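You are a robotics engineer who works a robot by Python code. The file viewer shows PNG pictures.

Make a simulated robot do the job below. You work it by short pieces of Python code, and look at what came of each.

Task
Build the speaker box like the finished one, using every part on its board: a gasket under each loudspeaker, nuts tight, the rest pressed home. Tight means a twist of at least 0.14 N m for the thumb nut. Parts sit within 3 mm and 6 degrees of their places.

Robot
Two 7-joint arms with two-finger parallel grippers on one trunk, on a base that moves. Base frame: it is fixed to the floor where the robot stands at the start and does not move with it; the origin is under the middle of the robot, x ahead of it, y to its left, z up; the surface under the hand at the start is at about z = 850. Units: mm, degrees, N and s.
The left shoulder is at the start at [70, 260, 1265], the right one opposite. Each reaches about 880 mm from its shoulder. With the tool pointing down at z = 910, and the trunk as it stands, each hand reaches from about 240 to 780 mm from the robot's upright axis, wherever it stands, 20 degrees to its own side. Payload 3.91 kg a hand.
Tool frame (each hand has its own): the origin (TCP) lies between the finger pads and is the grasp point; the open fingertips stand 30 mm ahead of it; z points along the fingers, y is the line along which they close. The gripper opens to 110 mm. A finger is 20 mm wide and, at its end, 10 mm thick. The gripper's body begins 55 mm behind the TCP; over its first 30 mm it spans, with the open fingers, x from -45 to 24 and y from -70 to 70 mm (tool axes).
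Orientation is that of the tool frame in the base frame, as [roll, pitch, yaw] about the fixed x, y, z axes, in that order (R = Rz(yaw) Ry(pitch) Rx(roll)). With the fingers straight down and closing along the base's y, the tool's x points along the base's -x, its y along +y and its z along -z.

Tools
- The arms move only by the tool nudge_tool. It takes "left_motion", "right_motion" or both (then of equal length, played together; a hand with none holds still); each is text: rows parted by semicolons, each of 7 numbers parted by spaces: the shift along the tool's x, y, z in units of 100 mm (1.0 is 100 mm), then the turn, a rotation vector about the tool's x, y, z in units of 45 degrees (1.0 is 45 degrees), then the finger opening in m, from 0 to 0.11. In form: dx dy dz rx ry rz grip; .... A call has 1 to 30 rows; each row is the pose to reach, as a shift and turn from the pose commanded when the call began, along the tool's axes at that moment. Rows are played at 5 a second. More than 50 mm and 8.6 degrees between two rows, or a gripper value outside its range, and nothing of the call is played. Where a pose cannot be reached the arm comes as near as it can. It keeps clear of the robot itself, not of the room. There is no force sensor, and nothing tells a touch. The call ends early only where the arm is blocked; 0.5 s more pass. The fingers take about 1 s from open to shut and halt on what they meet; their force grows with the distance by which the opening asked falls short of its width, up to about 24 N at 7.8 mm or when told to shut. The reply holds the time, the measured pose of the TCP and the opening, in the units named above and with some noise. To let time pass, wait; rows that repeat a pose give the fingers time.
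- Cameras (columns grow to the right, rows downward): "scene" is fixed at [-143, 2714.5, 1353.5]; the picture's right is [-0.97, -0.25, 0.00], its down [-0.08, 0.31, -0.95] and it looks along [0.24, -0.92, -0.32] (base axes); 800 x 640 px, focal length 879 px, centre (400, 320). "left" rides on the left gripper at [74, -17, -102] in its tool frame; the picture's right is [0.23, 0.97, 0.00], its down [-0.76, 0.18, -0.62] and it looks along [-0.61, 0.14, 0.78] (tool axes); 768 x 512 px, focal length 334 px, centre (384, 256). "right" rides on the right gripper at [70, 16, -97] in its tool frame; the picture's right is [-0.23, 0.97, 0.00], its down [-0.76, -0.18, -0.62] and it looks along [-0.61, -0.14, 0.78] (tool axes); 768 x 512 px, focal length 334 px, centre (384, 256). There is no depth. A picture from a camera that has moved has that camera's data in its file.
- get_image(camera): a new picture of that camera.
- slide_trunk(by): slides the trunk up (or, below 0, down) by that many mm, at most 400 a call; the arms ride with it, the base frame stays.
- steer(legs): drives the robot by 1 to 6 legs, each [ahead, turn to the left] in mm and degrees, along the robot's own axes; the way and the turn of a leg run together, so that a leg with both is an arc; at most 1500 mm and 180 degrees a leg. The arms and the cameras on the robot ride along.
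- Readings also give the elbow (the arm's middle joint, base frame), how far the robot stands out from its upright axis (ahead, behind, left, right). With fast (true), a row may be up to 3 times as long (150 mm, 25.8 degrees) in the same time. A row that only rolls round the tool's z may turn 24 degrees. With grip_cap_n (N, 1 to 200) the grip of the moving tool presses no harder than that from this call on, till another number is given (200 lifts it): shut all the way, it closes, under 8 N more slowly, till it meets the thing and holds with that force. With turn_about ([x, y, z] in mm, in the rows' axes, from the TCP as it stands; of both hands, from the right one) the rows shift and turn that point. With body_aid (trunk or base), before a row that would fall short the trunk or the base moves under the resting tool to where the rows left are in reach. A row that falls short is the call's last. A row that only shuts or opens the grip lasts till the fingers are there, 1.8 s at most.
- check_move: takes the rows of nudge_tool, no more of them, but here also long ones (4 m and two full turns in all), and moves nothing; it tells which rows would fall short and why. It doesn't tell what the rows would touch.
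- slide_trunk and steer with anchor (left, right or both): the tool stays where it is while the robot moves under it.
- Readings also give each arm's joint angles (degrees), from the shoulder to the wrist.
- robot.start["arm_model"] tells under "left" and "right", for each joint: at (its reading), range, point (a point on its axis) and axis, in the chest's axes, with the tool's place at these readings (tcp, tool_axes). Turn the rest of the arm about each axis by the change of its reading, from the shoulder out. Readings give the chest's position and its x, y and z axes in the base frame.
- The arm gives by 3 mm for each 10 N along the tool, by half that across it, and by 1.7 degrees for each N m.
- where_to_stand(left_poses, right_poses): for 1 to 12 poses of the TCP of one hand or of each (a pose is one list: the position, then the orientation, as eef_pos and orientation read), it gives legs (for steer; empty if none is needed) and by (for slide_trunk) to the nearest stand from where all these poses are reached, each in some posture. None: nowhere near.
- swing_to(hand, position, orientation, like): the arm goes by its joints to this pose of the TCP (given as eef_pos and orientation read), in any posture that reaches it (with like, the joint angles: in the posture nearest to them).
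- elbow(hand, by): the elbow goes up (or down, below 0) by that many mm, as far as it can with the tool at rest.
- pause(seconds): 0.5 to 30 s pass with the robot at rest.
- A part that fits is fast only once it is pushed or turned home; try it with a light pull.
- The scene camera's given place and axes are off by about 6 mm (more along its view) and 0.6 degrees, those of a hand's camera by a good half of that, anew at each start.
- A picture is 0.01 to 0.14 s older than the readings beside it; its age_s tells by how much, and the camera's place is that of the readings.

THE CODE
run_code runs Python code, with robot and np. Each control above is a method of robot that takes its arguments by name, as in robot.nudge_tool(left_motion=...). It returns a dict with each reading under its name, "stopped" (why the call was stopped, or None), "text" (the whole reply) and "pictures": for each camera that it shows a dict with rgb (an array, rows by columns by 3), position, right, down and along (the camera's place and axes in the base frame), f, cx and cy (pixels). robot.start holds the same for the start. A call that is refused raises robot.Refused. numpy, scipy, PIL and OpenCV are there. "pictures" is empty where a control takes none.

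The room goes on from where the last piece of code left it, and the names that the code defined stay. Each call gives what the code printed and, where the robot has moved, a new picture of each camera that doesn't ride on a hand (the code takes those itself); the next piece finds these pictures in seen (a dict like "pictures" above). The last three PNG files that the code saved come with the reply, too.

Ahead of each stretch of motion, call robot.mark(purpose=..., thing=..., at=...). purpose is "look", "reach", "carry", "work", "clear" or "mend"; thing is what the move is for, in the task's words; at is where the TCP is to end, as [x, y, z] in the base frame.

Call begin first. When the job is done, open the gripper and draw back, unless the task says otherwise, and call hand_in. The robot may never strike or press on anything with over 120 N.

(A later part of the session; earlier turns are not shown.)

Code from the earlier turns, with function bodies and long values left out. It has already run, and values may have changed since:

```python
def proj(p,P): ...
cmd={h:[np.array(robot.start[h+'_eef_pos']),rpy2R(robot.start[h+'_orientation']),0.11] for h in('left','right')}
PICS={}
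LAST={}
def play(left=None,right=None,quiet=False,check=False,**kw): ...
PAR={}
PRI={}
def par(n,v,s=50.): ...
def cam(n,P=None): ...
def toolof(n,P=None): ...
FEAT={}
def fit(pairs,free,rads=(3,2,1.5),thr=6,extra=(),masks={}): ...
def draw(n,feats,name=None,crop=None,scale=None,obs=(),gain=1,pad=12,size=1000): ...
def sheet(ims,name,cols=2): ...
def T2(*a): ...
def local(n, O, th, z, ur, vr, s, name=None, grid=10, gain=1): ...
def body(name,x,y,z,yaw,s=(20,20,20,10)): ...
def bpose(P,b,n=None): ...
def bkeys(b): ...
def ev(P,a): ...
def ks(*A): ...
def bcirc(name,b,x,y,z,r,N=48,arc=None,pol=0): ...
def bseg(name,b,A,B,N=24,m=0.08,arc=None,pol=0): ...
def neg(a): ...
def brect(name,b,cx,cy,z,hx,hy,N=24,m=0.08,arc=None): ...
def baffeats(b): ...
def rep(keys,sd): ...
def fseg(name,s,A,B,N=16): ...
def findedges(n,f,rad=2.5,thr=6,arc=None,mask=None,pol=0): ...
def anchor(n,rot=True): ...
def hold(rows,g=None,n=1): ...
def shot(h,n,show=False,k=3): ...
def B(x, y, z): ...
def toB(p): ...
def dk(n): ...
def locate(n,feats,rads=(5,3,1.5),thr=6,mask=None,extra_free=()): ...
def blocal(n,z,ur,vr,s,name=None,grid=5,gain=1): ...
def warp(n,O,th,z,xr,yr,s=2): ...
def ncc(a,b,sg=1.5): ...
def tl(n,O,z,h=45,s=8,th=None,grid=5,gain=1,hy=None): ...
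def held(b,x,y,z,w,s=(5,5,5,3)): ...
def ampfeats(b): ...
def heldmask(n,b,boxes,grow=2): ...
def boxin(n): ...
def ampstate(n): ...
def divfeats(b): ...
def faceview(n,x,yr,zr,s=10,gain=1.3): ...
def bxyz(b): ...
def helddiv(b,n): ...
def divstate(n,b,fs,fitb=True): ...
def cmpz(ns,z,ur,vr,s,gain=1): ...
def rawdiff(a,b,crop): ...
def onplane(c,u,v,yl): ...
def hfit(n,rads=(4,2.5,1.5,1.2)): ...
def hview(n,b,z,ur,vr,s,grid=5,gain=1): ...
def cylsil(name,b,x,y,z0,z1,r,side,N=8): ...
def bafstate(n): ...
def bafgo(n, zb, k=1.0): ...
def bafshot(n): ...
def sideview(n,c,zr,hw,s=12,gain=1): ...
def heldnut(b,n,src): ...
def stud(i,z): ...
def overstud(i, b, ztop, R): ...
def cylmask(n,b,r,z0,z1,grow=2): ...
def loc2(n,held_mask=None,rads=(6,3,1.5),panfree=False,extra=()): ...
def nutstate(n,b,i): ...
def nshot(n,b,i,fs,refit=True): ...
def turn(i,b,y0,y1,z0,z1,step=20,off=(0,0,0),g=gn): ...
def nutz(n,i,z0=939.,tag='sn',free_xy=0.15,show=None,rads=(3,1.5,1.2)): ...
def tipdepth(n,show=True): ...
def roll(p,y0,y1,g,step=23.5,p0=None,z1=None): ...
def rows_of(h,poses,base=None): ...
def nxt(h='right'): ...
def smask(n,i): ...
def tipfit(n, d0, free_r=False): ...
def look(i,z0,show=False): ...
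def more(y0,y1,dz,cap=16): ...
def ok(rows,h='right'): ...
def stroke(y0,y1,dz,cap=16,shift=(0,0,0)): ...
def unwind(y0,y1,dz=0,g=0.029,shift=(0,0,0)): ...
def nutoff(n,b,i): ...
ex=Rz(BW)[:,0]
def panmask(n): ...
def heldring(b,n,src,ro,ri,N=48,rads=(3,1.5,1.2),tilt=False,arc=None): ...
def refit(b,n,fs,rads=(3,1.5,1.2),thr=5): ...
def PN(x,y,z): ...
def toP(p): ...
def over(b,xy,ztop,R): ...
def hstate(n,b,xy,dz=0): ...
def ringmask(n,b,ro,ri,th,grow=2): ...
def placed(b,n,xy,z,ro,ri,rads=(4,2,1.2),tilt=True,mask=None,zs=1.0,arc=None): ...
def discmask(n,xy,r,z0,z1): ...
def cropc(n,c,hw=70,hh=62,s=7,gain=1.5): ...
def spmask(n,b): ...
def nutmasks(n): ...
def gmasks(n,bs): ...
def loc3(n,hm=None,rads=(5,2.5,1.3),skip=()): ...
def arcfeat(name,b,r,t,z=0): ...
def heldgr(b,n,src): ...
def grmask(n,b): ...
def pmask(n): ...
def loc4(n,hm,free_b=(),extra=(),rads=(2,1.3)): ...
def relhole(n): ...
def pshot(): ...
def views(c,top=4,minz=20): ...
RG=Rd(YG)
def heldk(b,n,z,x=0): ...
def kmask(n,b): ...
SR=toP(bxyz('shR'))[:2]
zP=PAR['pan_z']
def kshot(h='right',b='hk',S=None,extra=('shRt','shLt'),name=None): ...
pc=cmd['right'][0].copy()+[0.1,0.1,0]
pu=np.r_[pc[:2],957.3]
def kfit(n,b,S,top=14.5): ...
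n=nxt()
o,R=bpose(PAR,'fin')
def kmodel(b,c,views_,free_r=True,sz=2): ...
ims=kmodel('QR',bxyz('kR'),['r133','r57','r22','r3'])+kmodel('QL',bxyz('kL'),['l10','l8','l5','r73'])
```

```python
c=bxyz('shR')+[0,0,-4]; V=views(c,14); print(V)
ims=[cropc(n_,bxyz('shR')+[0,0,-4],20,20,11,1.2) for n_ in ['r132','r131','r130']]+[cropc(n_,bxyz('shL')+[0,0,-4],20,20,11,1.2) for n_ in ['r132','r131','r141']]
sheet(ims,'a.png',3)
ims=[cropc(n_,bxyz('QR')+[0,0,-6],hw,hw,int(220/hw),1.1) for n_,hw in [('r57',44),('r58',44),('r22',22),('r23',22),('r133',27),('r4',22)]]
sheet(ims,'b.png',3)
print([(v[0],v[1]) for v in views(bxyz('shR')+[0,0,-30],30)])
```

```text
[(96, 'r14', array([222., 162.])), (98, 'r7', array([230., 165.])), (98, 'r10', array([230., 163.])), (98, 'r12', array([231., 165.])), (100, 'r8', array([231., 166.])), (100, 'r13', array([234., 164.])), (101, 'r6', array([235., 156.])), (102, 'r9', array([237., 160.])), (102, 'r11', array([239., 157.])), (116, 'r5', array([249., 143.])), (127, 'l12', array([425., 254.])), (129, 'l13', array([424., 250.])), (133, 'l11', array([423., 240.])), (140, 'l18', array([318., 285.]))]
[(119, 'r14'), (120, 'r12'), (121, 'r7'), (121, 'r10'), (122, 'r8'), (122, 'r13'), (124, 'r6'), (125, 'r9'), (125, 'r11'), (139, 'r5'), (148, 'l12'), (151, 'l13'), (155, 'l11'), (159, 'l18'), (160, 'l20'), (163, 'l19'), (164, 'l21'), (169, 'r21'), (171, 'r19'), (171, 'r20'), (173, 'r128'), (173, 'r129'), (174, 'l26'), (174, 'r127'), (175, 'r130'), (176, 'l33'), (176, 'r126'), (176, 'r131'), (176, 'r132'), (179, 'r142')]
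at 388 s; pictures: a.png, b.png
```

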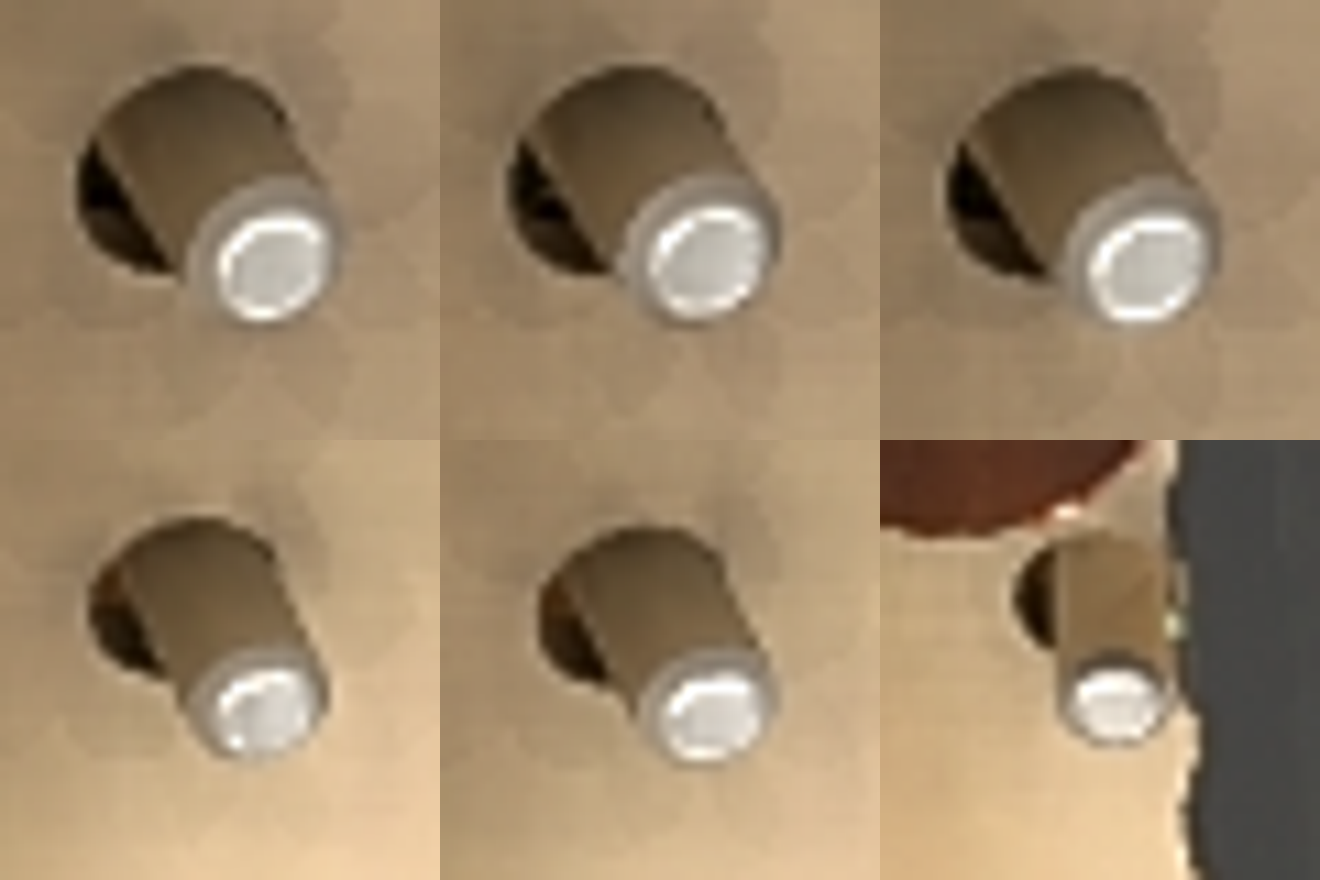

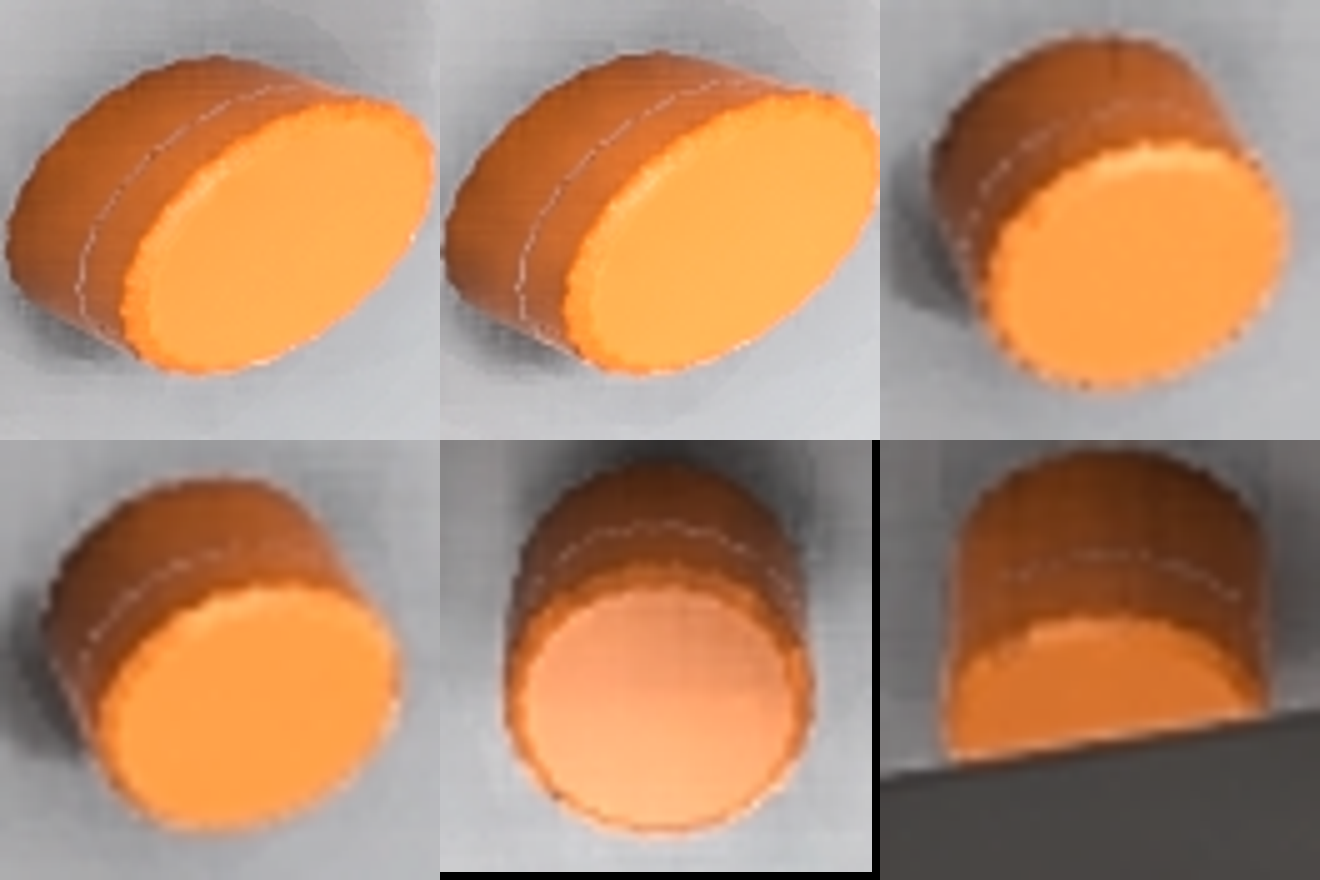

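```python
robot.mark(purpose='mend',thing='knob',at=[float(v) for v in PN(SR[0],SR[1]+1.6,zP+15.3+18.2)])
PAR['hk_z']=-18.2; PRI['hk_z']=(-18.2,0.4); PAR['hk_x']=-1.55; PRI['hk_x']=(-1.55,1); PAR['hk_y']=-0.22
pc=cmd['right'][0].copy()
Z=lambda top: np.r_[pc[:2],zP+top+18.2]
rows=[(Z(t),RG,0.008) for t in (19.5,24,33,41,41,35,28,24.3)]
r=play(right=rows,grip_cap_n=200)
n,e,im=kshot(); im.save('b.png')
```

```text
right t 389.8 pos [415.8   6.  969.4] err [1.5 2.  1.8] rot err [-0.17  0.23  0.05] yaw 81.6 grip 19.1 q [99.3, 1.1, -110.7, 132.7, -68.4, -6.4, 149.1]
r145 d [-1.01 -0.69 -0.24  0.11 -0.16 -0.05] sd [0.04 0.05 0.07] res 0.13 | pan-local [-27.18 -13.76] z 968.84 yaw 81.52 tilt [-0.04 -0.05] | vs cmd [0.52 0.99 1.2 ]
  -> [-27.18 -13.76] z 968.83 []
   res 0.14 n=31 hk_x -1.51(0.27), hk_y -0.26(0.18), hk_z -18.02(0.34), hk_rx -0.05(0.49), hk_ry 0.11(0.95)
   hk off [0.44 0.56] top above panel 25.67 tilt [0.   0.16]
at 390 s; pictures: scene, b.png
```

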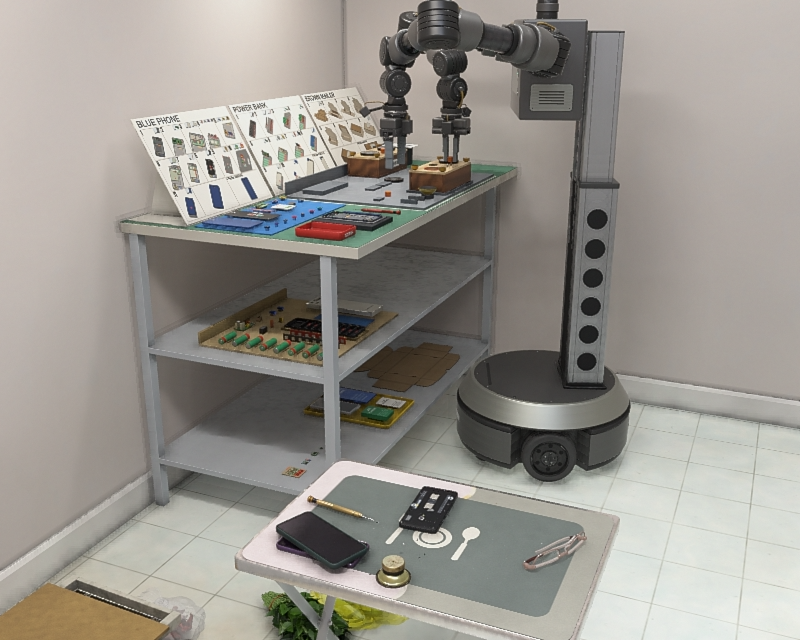

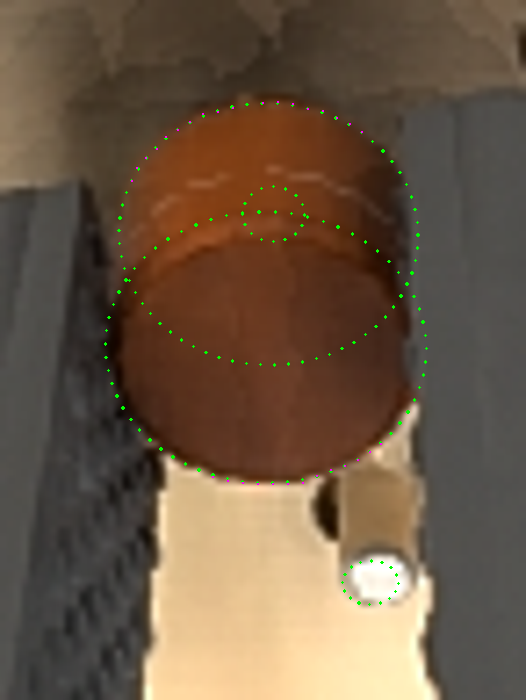

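```python
anchor(n,rot=False); pc=cmd['right'][0].copy(); pc[:2]-=e*0.8
Z=lambda top: np.r_[pc[:2],zP+top+18.05]
robot.mark(purpose='work',thing='knob',at=[float(v) for v in Z(14.8)])
def kstep(tops,**kw):
    r=play(right=[(Z(t),RG,0.008) for t in tops],quiet=True,**kw)
    n=nxt(); shot('right',n); loc4(n,kmask(n,'hk')|discmask(n,SR,11,zP,zP+16),extra=['shLt']); im=kfit(n,'pkR',SR,max(14.5,tops[-1])); print('   cmd top',tops[-1],'hand top %.2f'%(toolof(n)[0][2]-18.05-zP),'grip',LAST['right_grip_width']); return n,im
n,im=kstep([22,18,15.2]); im.save('b.png')
```

```text
anchor right [0.52 0.99 1.19] [-0.04  0.03 -0.04]
r146 d [-0.54  0.7  -0.1   0.09 -0.19 -0.04] sd [0.04 0.04 0.07] res 0.15 | pan-local [-27.83 -14.56] z 958.78 yaw 81.50 tilt [-0.02  0.01] | vs cmd [-0.34 -0.3   0.39]
  -> [-27.83 -14.58] z 958.75 []
    pkR r146 off [-0.11 -0.05 15.44] res 0.19 [13, 19]
   cmd top 15.2 hand top 15.56 grip 19.1
at 391 s; pictures: scene, b.png
```

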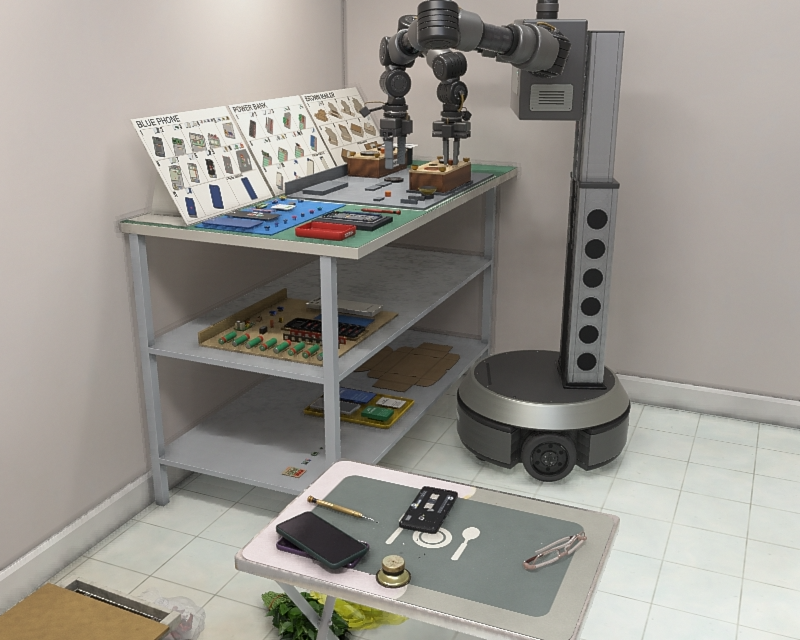

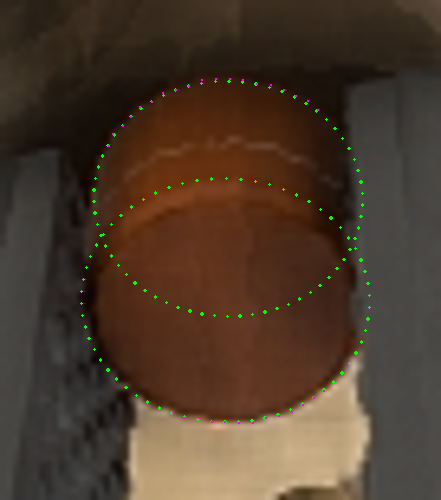

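```python
n,im=kstep([13.6,12.4]); im.save('b.png')
print(toB(bxyz('shR')),toB(bxyz('shL')),toB(bxyz('pan')))
```

```text
r147 d [-0.7   0.99 -0.57  0.08 -0.04 -0.05] sd [0.04 0.04 0.07] res 0.14 | pan-local [-27.82 -14.51] z 958.41 yaw 81.47 tilt [-0.02 -0.05] | vs cmd [-0.32 -0.26  2.82]
  -> [-27.82 -14.53] z 958.38 []
    pkR r147 off [-0.11 -0.04 15.07] res 0.20 [13, 19]
   cmd top 12.4 hand top 15.19 grip 19.1
[-27.12054841 -15.75760019 934.44677061] [-26.82701468  16.07736188 934.42529405] [  0.30918667   0.01806341 925.14023696]
at 391 s; pictures: scene, b.png
```

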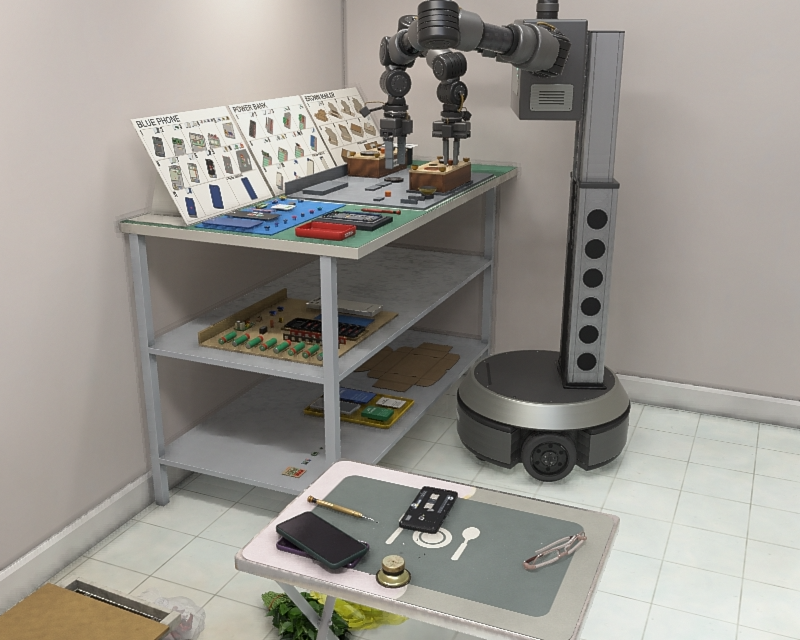

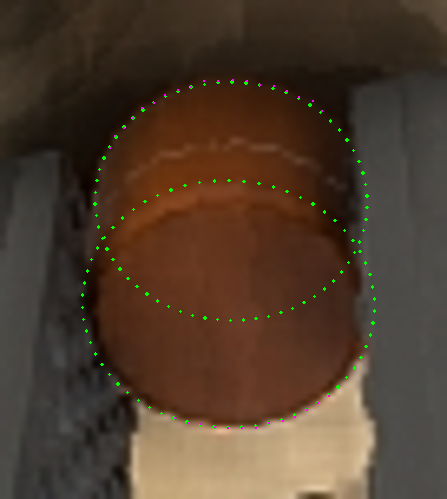

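```python
pt=PN(SR[0]-0.1,SR[1]+0.6,0)[:2]; T=lambda z: np.r_[pt,z]
robot.mark(purpose='work',thing='knob',at=[float(v) for v in T(zP+14.5+31.1)])
rows=[(Z(14.8),RG,0.008),(Z(14.8),RG,0.027),(Z(20),RG,0.027),(T(970),RG,0.027),(T(975),RG,0.027),(T(975),RG,0.007),(T(972),RG,0.007),(T(968.5),RG,0.007),(T(965.2),RG,0.007)]
r=play(right=rows)
def tshot():
    n=nxt(); shot('right',n); loc4(n,discmask(n,SR,11,zP,zP+16),extra=[]); print('   tips above panel %.2f'%(toolof(n)[0][2]-31.1-zP)); return n
n=tshot()
body('pkR',*PN(SR[0]-0.1,SR[1],zP+14.5),0); draw(n,['pkRf','pkRb'],'b.png',size=700,pad=14,gain=1.6)
```

```text
right t 394.5 pos [415.    3.  973.2] err [ 0.7 -0.5  8. ] rot err [-0.03 -0.2  -0.05] yaw 81.5 grip 7.6 q [100.3, 1.1, -110.8, 133.7, -68.0, -6.3, 150.0]
r148 d [-1.69  0.7  -1.17 -0.05 -0.01  0.  ] sd [0.04 0.06 0.1 ] res 0.16 | pan-local [-28.04 -15.88] z 972.08 yaw 81.54 tilt [ 0.21 -0.1 ] | vs cmd [-0.66 -0.49  6.88]
  -> [-28.09 -15.92] z 971.96 []
   tips above panel 15.72
at 394 s; pictures: scene, b.png
```

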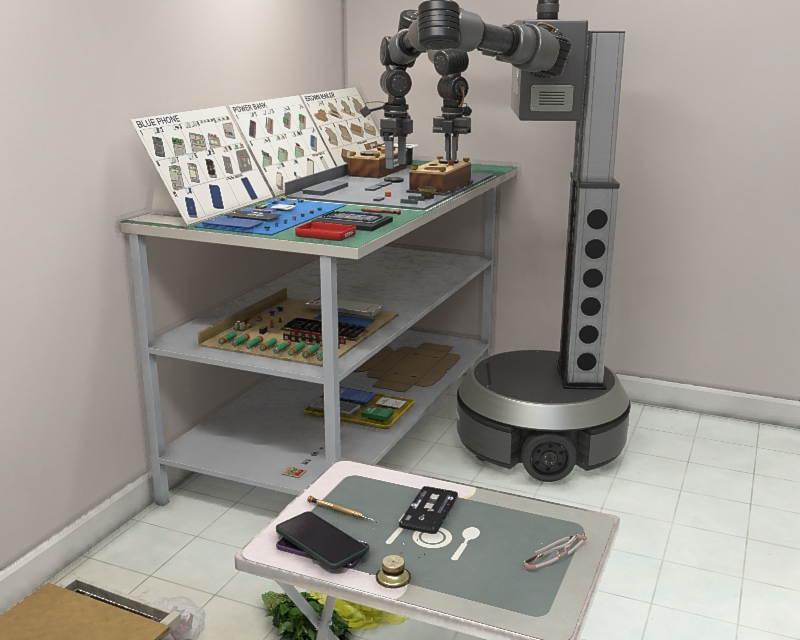

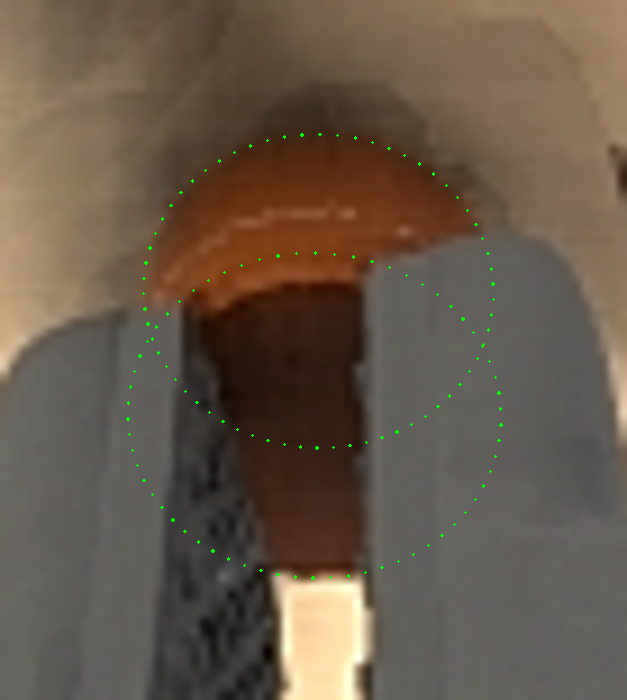

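```python
_=kfit(n,'pkR',SR)
r=play(right=[(T(962.8),RG,0.007),(T(960.6),RG,0.007)])
n=tshot(); kfit(n,'pkR',SR).save('b.png')
```

```text
pkR r148 off [-0.12  0.03 14.1 ] res 0.30 [24]
right t 395.1 pos [414.9   3.  973.1] err [ 0.6 -0.5 12.5] rot err [-0.03 -0.2   0.05] yaw 81.6 grip 7.6 q [100.2, 1.2, -110.8, 133.5, -68.1, -6.3, 149.6]
r149 d [-1.68  0.76 -1.23  0.01 -0.08 -0.06] sd [0.04 0.05 0.09] res 0.17 | pan-local [-28.16 -15.85] z 971.88 yaw 81.54 tilt [ 0.29 -0.02] | vs cmd [-0.77 -0.45 11.28]
  -> [-28.2  -15.92] z 971.82 []
   tips above panel 15.58
    pkR r149 off [-0.09  0.01 14.02] res 0.38 [24]
at 395 s; pictures: scene, b.png
```

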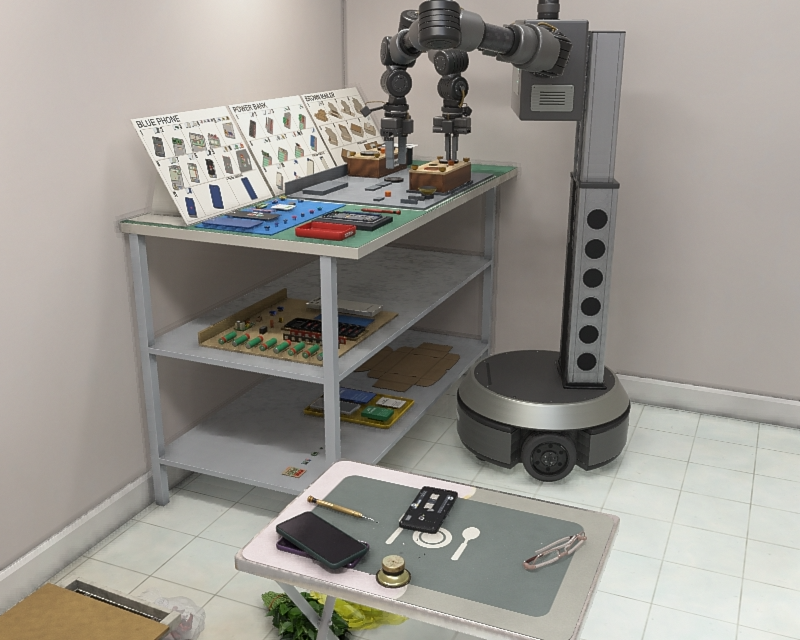

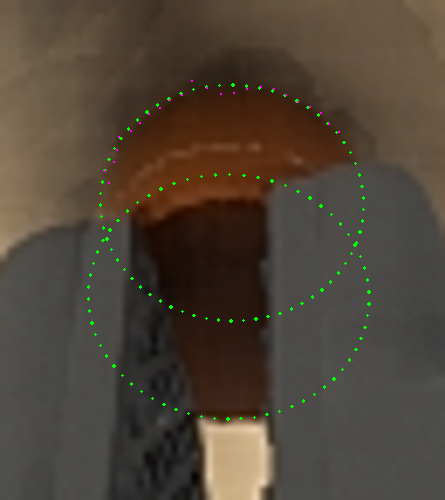

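```python
rows=[(T(967),RG,0.007),(T(974.5),RG,0.007),(T(974.5),RG,0.027),(T(970),RG,0.027),(T(964),RG,0.027),(T(962),RG,0.027)]
r=play(right=rows)
n=tshot(); kfit(n,'pkR',SR).save('b.png')
```

```text
right t 396.8 pos [413.9   4.7 961.2] err [-0.4  1.2 -0.8] rot err [-0.11 -0.08  0.05] yaw 81.6 grip 27.1 q [98.8, 0.7, -111.6, 133.1, -68.3, -7.8, 149.6]
r150 d [-0.78 -0.56  0.16  0.11 -0.13 -0.05] sd [0.04 0.04 0.07] res 0.17 | pan-local [-28.34 -15.42] z 961.82 yaw 81.51 tilt [ 0.24 -0.05] | vs cmd [-0.88  0.01 -0.18]
  -> [-28.34 -15.43] z 961.79 []
   tips above panel 5.55
    pkR r150 off [-0.32 -0.03 14.74] res 0.18 [26, 30]
at 397 s; pictures: scene, b.png
```

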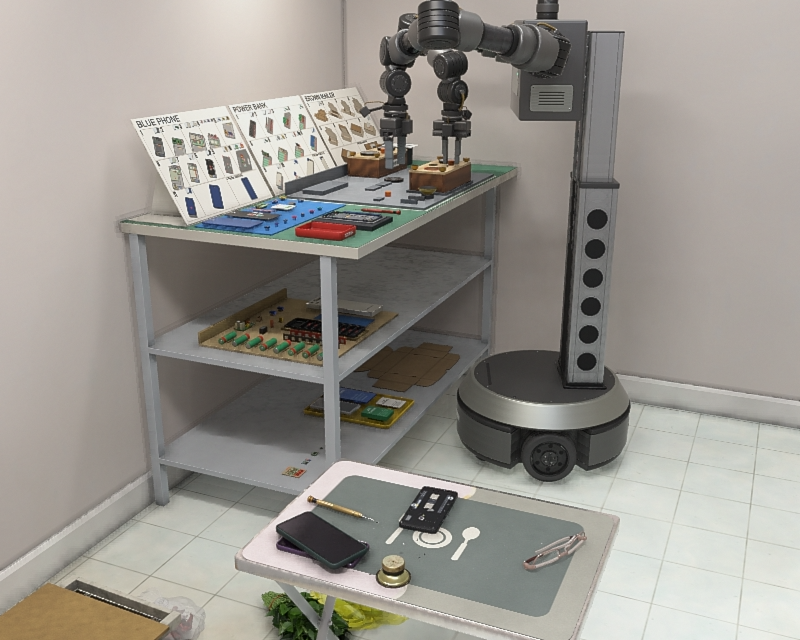

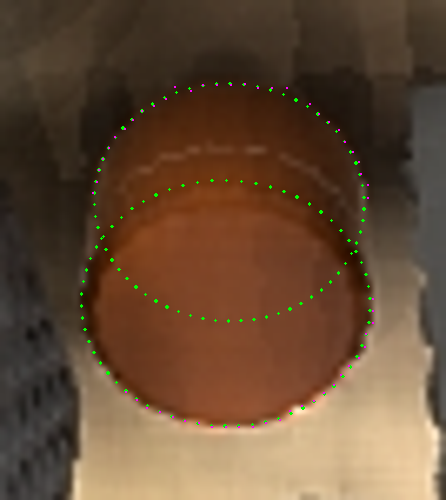

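```python
pq=cmd['right'][0]+np.r_[ex[:2]*0.8,0]
r=play(right=[(pq,RG,0.027),(pq,RG,0.012)],grip_cap_n=1)
n=tshot(); i1=kfit(n,'pkR',SR)
print(LAST['right_grip_width'])
```

```text
right t 398.5 pos [414.3   2.6 961.2] err [-0.8 -0.8 -0.8] rot err [-0.31 -0.06  0.15] yaw 81.7 grip 19.3 q [98.8, 0.8, -111.5, 132.9, -68.3, -7.5, 149.3]
r151 d [-0.92  0.93  0.3   0.15 -0.1  -0.08] sd [0.04 0.04 0.07] res 0.17 | pan-local [-27.96 -15.34] z 961.54 yaw 81.57 tilt [ 0.19 -0.13] | vs cmd [-1.29  0.14 -0.46]
  -> [-27.97 -15.36] z 961.51 []
   tips above panel 5.27
    pkR r151 off [-0.15  0.05 14.56] res 0.16 [13, 19]
19.3
at 399 s; pictures: scene
```

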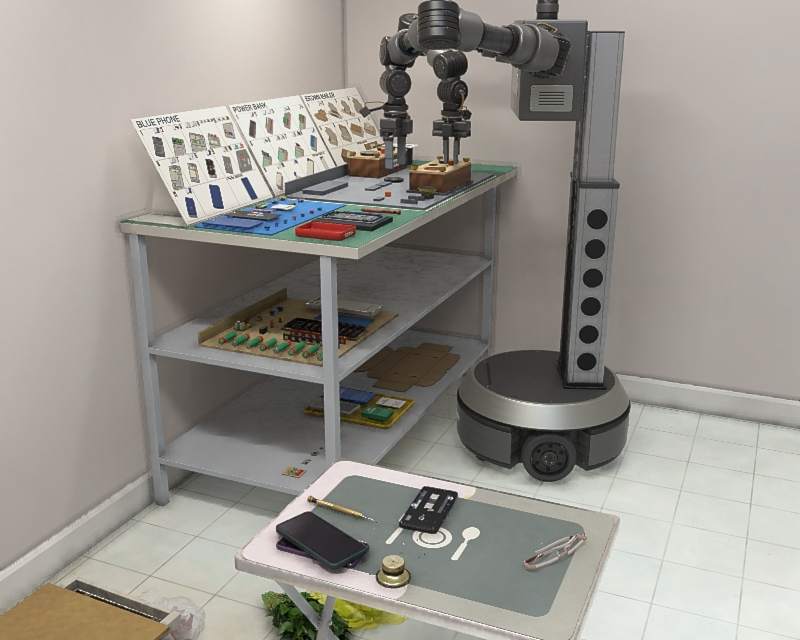

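```python
r=play(right=[(pq+[0,0,2],RG,0.012),(pq+[0,0,4],RG,0.012)])
n=tshot(); i2=kfit(n,'pkR',SR); sheet([i1,i2],'b.png')
```

```text
right t 399.5 pos [414.6   2.8 965.7] err [-0.5 -0.6 -0.3] rot err [-0.2   0.03  0.15] yaw 81.7 grip 19.3 q [99.3, 1.0, -111.2, 133.2, -68.3, -7.1, 149.4]
r152 d [-1.1   0.37 -0.32  0.13 -0.14 -0.13] sd [0.04 0.04 0.07] res 0.14 | pan-local [-27.64 -15.54] z 965.07 yaw 81.56 tilt [ 0.16 -0.03] | vs cmd [-1.   -0.1  -0.93]
  -> [-27.64 -15.56] z 965.05 []
   tips above panel 8.80
    pkR r152 off [ 0.17 -0.08 17.41] res 0.12 [13, 20]
at 400 s; pictures: scene, b.png
```

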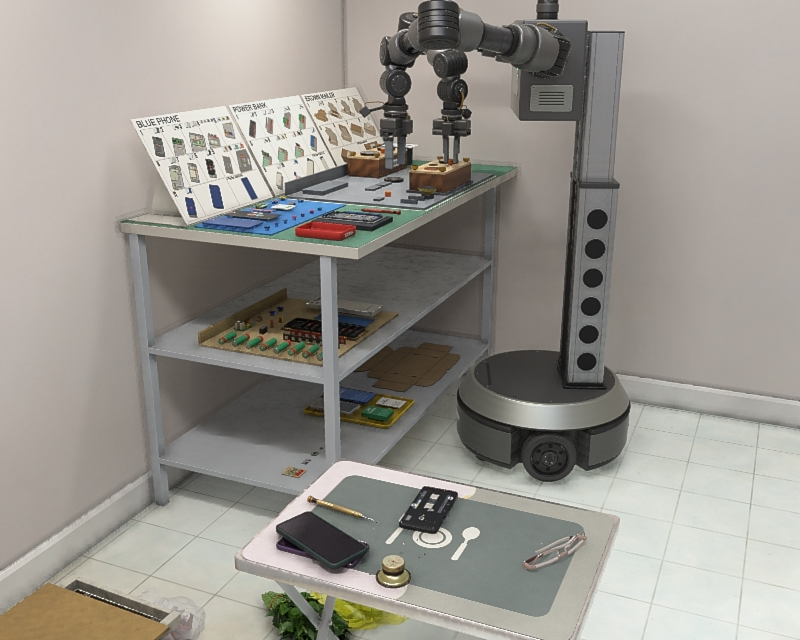

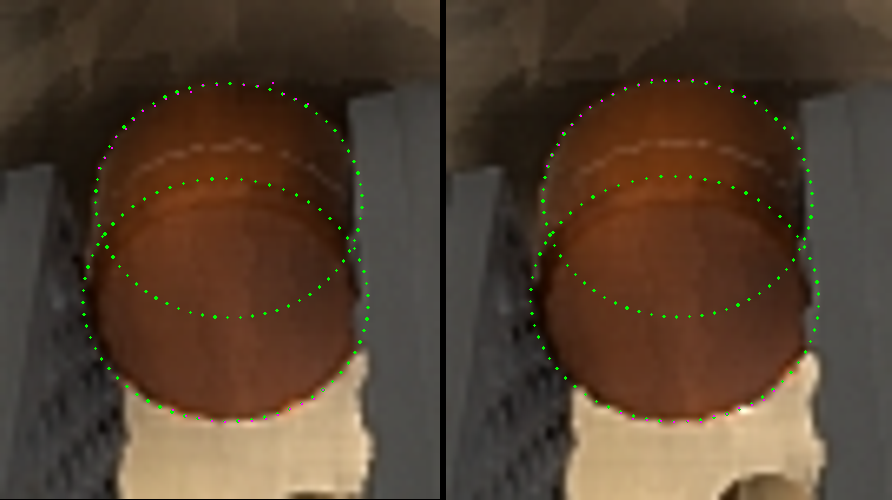

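```python
HZ=22.6; PAR['hk_z']=-HZ; PRI['hk_z']=(-HZ,0.4); PAR['hk_x']=-0.4; PRI['hk_x']=(-0.4,1); PAR['hk_y']=-0.22
pc=cmd['right'][0].copy()-np.r_[ex[:2]*0.5,0]
Z=lambda top: np.r_[pc[:2],zP+top+HZ]
robot.mark(purpose='mend',thing='knob',at=[float(v) for v in Z(15.4)])
rows=[(cmd['right'][0],RG,0.008)]+[(Z(t),RG,0.008) for t in (19.5,24,33,41,41,35,28,24.6)]
r=play(right=rows,grip_cap_n=200)
n,e,im=kshot(); im.save('b.png')
```

```text
right t 402.1 pos [415.6   2.9 971.9] err [ 1.  -0.6 -0.4] rot err [-0.2   0.03  0.15] yaw 81.7 grip 18.8 q [99.9, 1.2, -110.3, 133.6, -68.6, -6.1, 149.8]
r153 d [-1.15  0.56  0.2   0.14 -0.07 -0.09] sd [0.04 0.05 0.07] res 0.12 | pan-local [-27.36 -15.49] z 971.30 yaw 81.53 tilt [ 0.13 -0.03] | vs cmd [-0.23 -0.17 -1.04]
  -> [-27.37 -15.5 ] z 971.29 []
   res 0.16 n=33 hk_x -0.43(0.28), hk_y -0.26(0.20), hk_z -22.48(0.35), hk_rx -0.07(0.49), hk_ry 0.14(0.95)
   hk off [ 0.36 -0.07] top above panel 23.67 tilt [-0.18  0.16]
at 402 s; pictures: scene, b.png
```

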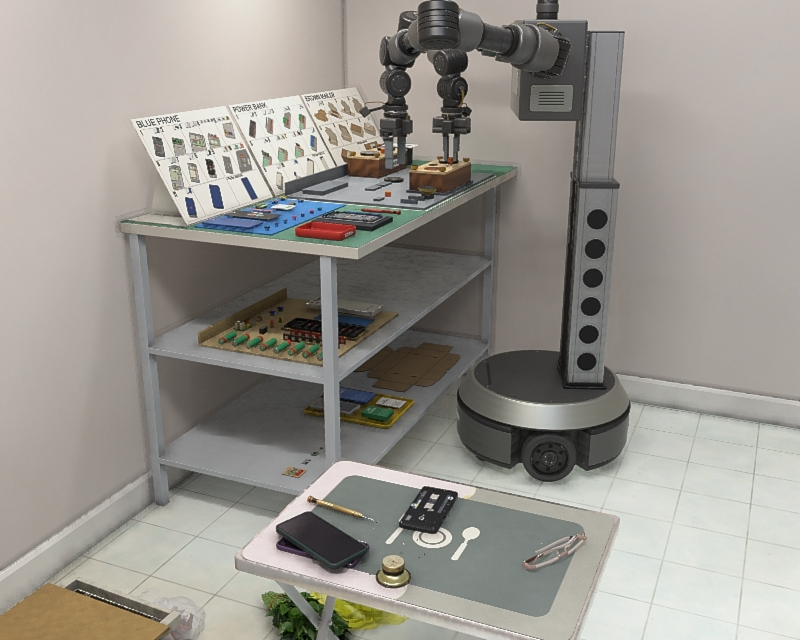

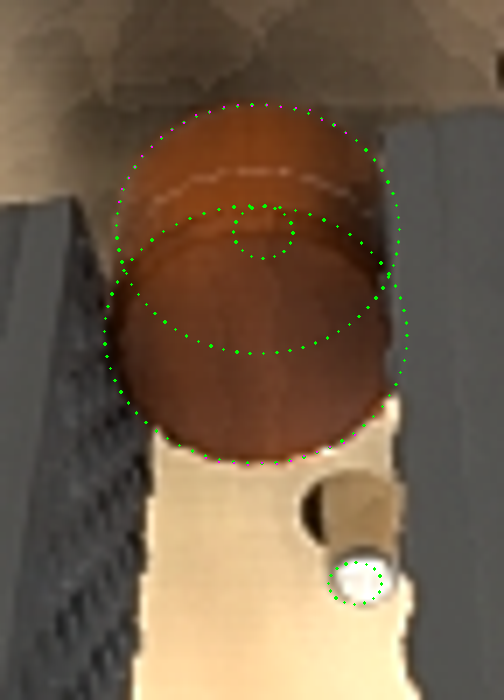

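```python
anchor(n,rot=False); pc=cmd['right'][0].copy(); pc[:2]-=e*0.9; HZ=22.5
Z=lambda top: np.r_[pc[:2],zP+top+HZ]
robot.mark(purpose='work',thing='knob',at=[float(v) for v in Z(15.4)])
def kstep(tops,g=0.008,**kw):
    r=play(right=[(Z(t),RG,g) for t in tops],quiet=True,**kw)
    n=nxt(); shot('right',n); loc4(n,kmask(n,'hk')|discmask(n,SR,11,zP,zP+16),extra=[]); im=kfit(n,'pkR',SR,max(14.9,tops[-1])); print('   cmd top',tops[-1],'hand top %.2f'%(toolof(n)[0][2]-HZ-zP),'grip',LAST['right_grip_width']); return n,im
n,im=kstep([21,17.5,15,13.0]); im.save('b.png')
```

```text
anchor right [-0.23 -0.18 -1.05] [-0.01 -0.13 -0.03]
r154 d [-1.39  0.31 -0.09  0.11 -0.08 -0.08] sd [0.04 0.04 0.07] res 0.16 | pan-local [-27.83 -15.67] z 963.02 yaw 81.60 tilt [ 0.07 -0.01] | vs cmd [-0.17 -0.2   2.38]
  -> [-27.83 -15.68] z 963.00 []
    pkR r154 off [ 0.02 -0.06 15.13] res 0.16 [13, 21]
   cmd top 13.0 hand top 15.36 grip 18.8
at 403 s; pictures: scene, b.png
```

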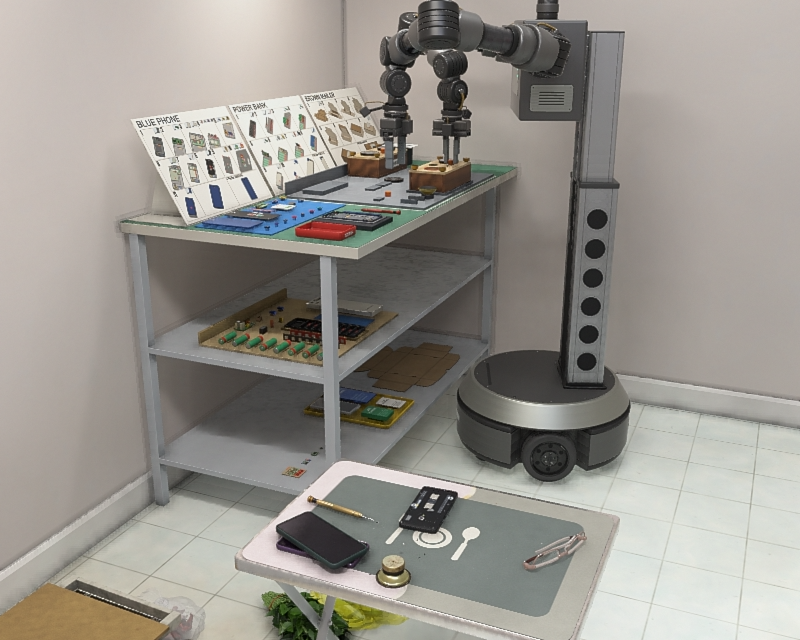

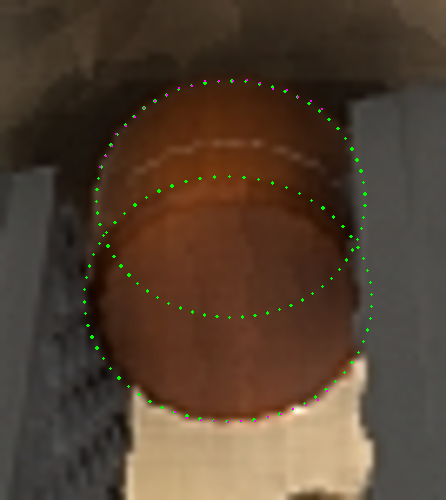

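```python
r=play(right=[(Z(14.6),RG,0.008)],quiet=True)
n,i1=kstep([14.6,14.6,14.6],grip_cap_n=1)
n,i2=kstep([16.6,18.8]); sheet([i1,i2],'b.png')
```

```text
r155 d [-1.51  0.24 -0.02  0.09 -0.09 -0.08] sd [0.04 0.04 0.07] res 0.13 | pan-local [-27.78 -15.35] z 963.17 yaw 81.62 tilt [ 0.12 -0.07] | vs cmd [-0.07  0.11  0.93]
  -> [-27.78 -15.36] z 963.14 []
    pkR r155 off [ 0.01 -0.01 15.65] res 0.15 [13, 20]
   cmd top 14.6 hand top 15.50 grip 19.4
r156 d [-1.63 -0.01  0.36  0.08 -0.08 -0.07] sd [0.04 0.04 0.07] res 0.13 | pan-local [-27.54 -15.57] z 966.03 yaw 81.61 tilt [ 0.06 -0.03] | vs cmd [ 0.13 -0.15 -0.42]
  -> [-27.54 -15.58] z 966.00 []
    pkR r156 off [ 0.21 -0.15 18.58] res 0.20 [13, 20]
   cmd top 18.8 hand top 18.36 grip 19.4
at 405 s; pictures: scene, b.png
```

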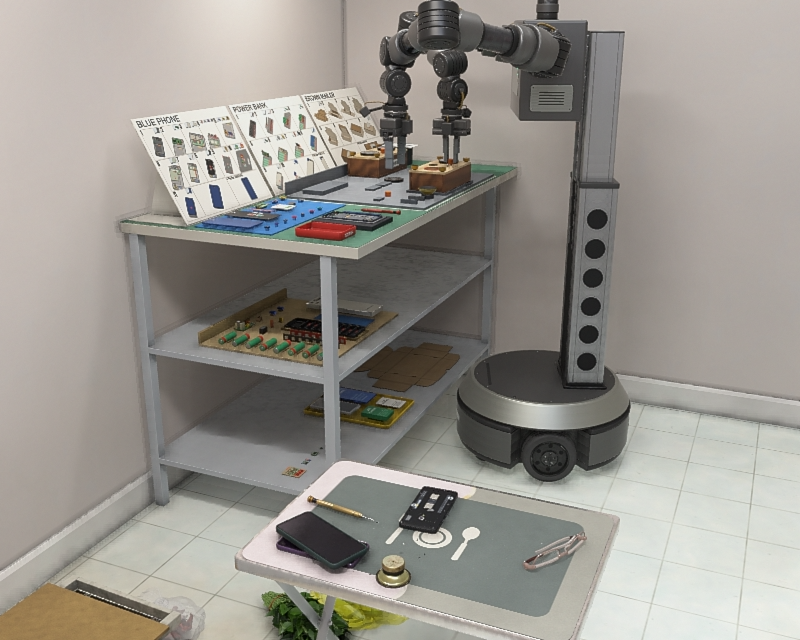

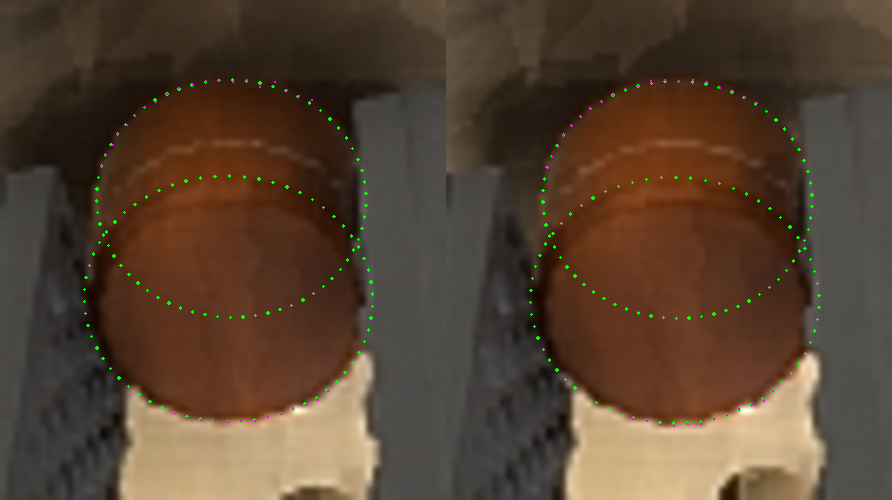

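```python
def inhand(n_,z0,x0):
    held('hq',x0,-0.22,z0,0,s=(0.01,0.4,3,1)); par('hq_rx',0,0.01); par('hq_ry',0,0.01)
    fs=[bcirc('hqf','hq',0,0,-0.5,'k_r',96,'far'),bcirc('hqb','hq',0,0,'-k_h','k_r',96,'near')]
    o4,sd=fit([(n_,f) for f in fs],['hq_x','hq_y','hq_z'],rads=(2.5,1.5,1.2),thr=3)
    return PAR['hq_z'],PAR['hq_y']
def spot(n_,c):
    uv=proj(cam(n_),np.array([c]))[0]; x0,y0=int(round(uv[0])),int(round(uv[1])); a=PICS[n_]['rgb'][y0-7:y0+8,x0-7:x0+8].astype(float)
    w=a[...,2]-0.85*a[...,0]; b=a[...,2]; m=np.clip(b-0.75*b.max(),0,None)*(w>0); yy,xx=np.mgrid[y0-7:y0+8,x0-7:x0+8]+0.5
    return np.array([(m*xx).sum(),(m*yy).sum()])/max(m.sum(),1e-6)-uv
for ns,z0,x0 in((['r136','r137','r138','r139','r140','r141'],-20.7,-1.58),(['r142','r143','r144','r145','r146','r147'],-18.2,-1.58),(['r151','r152','r153','r154','r155','r156'],-22,-0.43)):
    for n_ in ns:
        z,y=inhand(n_,z0,x0); p,R=toolof(n_)
        print(n_,'in-hand z %.2f y %.2f'%(z,y),'TCP %.2f'%p[2],'top %.2f'%(p[2]+z-zP),'cmd z %.2f'%PICS[n_]['cmd'][0][2],'grip',PICS[n_]['gw'],'shL spot',np.round(spot(n_,bxyz('shL')),2))
    print()
```

```text
r136 in-hand z -20.74 y -0.29 TCP 971.25 top 25.37 cmd z 971.83 grip 18.7 shL spot [ 0.78 -2.24]
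r137 in-hand z -20.75 y -0.26 TCP 962.73 top 16.84 cmd z 961.85 grip 18.7 shL spot [ 1.4  -1.27]
r138 in-hand z -20.75 y -0.29 TCP 960.32 top 14.43 cmd z 953.85 grip 18.9 shL spot [ 1.13 -2.03]
r139 in-hand z -20.54 y -0.28 TCP 964.47 top 18.79 cmd z 964.25 grip 19.5 shL spot [ 0.58 -2.29]
r140 in-hand z -20.62 y -0.35 TCP 972.61 top 26.85 cmd z 972.25 grip 19.0 shL spot [ 0.7  -2.09]
r141 in-hand z -20.52 y -0.32 TCP 970.35 top 24.69 cmd z 969.05 grip 19.0 shL spot [ 0.85 -1.14]

r142 in-hand z -18.66 y -0.29 TCP 958.19 top 14.39 cmd z 951.80 grip 18.9 shL spot [ 0.85 -2.27]
r143 in-hand z -18.21 y -0.27 TCP 957.85 top 14.50 cmd z 957.30 grip 19.3 shL spot [ 0.43 -1.5 ]
r144 in-hand z -17.91 y -0.24 TCP 961.11 top 18.07 cmd z 961.70 grip 19.4 shL spot [ 1.16 -1.96]
r145 in-hand z -17.93 y -0.28 TCP 968.83 top 25.76 cmd z 967.64 grip 19.1 shL spot [ 1.65 -1.46]
r146 in-hand z -17.88 y -0.25 TCP 958.75 top 15.73 cmd z 958.39 grip 19.1 shL spot [ 0.83 -2.27]
r147 in-hand z -17.89 y -0.25 TCP 958.38 top 15.34 cmd z 955.59 grip 19.1 shL spot [ 0.28 -2.39]

r151 in-hand z -21.83 y -0.25 TCP 961.51 top 14.54 cmd z 962.00 grip 19.3 shL spot [ 0.88 -2.15]
r152 in-hand z -22.49 y -0.38 TCP 965.05 top 17.42 cmd z 966.00 grip 19.3 shL spot [ 1.31 -0.74]
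r153 in-hand z -22.49 y -0.32 TCP 971.29 top 23.66 cmd z 972.34 grip 18.8 shL spot [ 1.2  -1.66]
r154 in-hand z -22.49 y -0.37 TCP 963.00 top 15.37 cmd z 960.64 grip 18.8 shL spot [ 0.49 -1.98]
r155 in-hand z -22.48 y -0.35 TCP 963.14 top 15.52 cmd z 962.24 grip 19.4 shL spot [ 1.22 -1.83]
r156 in-hand z -22.34 y -0.40 TCP 966.00 top 18.52 cmd z 966.44 grip 19.4 shL spot [ 0.9  -1.42]
at 405 s; pictures: none, as the robot has not moved
```

```python
HZ=22.4
robot.mark(purpose='work',thing='knob',at=[float(v) for v in Z(14.5)])
n,im=kstep([18.8,17,14.5,11.5,9.0],grip_cap_n=200); im.save('b.png')
print(inhand(n,-22,-0.43))
```

```text
r157 d [-1.52 -0.09 -0.05  0.1  -0.13 -0.11] sd [0.04 0.04 0.07] res 0.13 | pan-local [-27.84 -15.46] z 961.82 yaw 81.60 tilt [0.09 0.09] | vs cmd [-0.14  0.    5.28]
  -> [-27.84 -15.47] z 961.78 []
    pkR r157 off [-0.05  0.05 14.36] res 0.20 [13, 19]
   cmd top 9.0 hand top 14.24 grip 19.0
(np.float64(-22.276344196991815), np.float64(-0.3342161677622681))
at 407 s; pictures: scene, b.png
```

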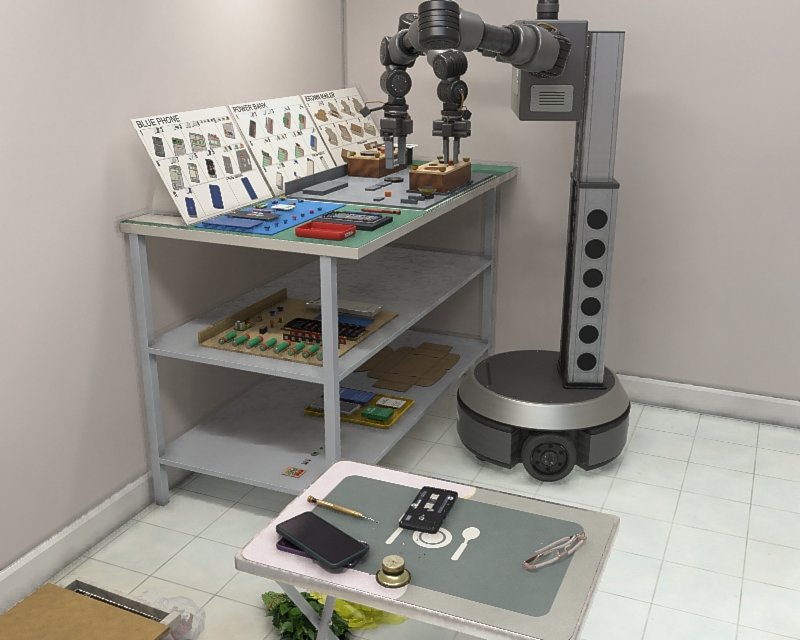

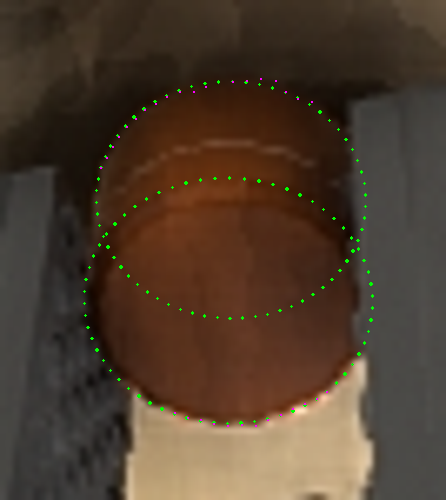

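```python
r=play(right=[(Z(12.6),RG,0.008),(Z(12.6),RG,0.0235),(Z(13.4),RG,0.0235),(Z(13.4),RG,0.0188)])
n=tshot(); i1=kfit(n,'pkR',SR); print(inhand(n,-22,-0.43)); i1.save('b.png')
print([PICS[n]['gw']]+[robot.get_image(camera='right').get('right_grip_width') for _ in range(6)])
```

```text
right t 407.6 pos [414.6   2.2 961.4] err [ 0.5 -1.2  0.5] rot err [0.04 0.3  0.15] yaw 81.7 grip 19.6 q [98.9, 1.2, -111.9, 132.8, -67.6, -7.6, 148.5]
r158 d [-1.2   0.88 -0.35  0.   -0.16 -0.09] sd [0.04 0.04 0.07] res 0.12 | pan-local [-27.69 -15.81] z 960.73 yaw 81.65 tilt [-0.13  0.11] | vs cmd [-0.05 -0.37 -0.21]
  -> [-27.7  -15.83] z 960.68 []
   tips above panel 4.44
    pkR r158 off [-0.13  0.05 14.67] res 0.19 [13, 19]
(np.float64(-20.370041047420273), np.float64(-0.0834874016581637))
[19.6, None, None, None, None, None, None]
at 408 s; pictures: scene, b.png
```

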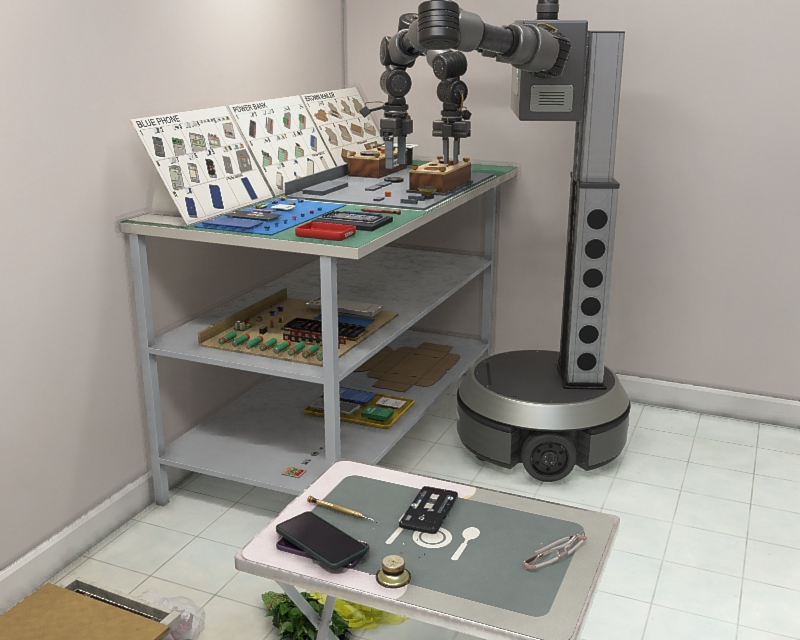

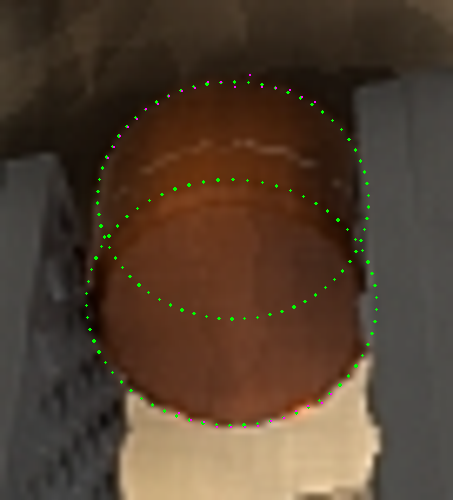

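```python
r=play(right=[(Z(15.2),RG,0.0188),(Z(17.2),RG,0.0188)])
n=tshot(); i2=kfit(n,'pkR',SR); print(inhand(n,-23,-0.43)); sheet([i1,i2],'b.png')
```

```text
right t 408.3 pos [414.2   2.7 964.9] err [ 0.1 -0.7  0.2] rot err [0.04 0.3  0.15] yaw 81.7 grip 19.6 q [99.4, 1.3, -111.5, 133.3, -67.6, -7.2, 149.1]
r159 d [-0.87  0.41 -0.81  0.06 -0.14 -0.07] sd [0.04 0.04 0.07] res 0.12 | pan-local [-27.75 -16.45] z 964.05 yaw 81.61 tilt [-0.13  0.13] | vs cmd [-0.21 -0.99 -0.69]
  -> [-27.76 -16.46] z 964.03 []
   tips above panel 7.79
    pkR r159 off [-0.16  0.05 14.58] res 0.20 [14, 17]
(np.float64(-22.89058454401509), np.float64(0.04648952732485037))
at 408 s; pictures: scene, b.png
```

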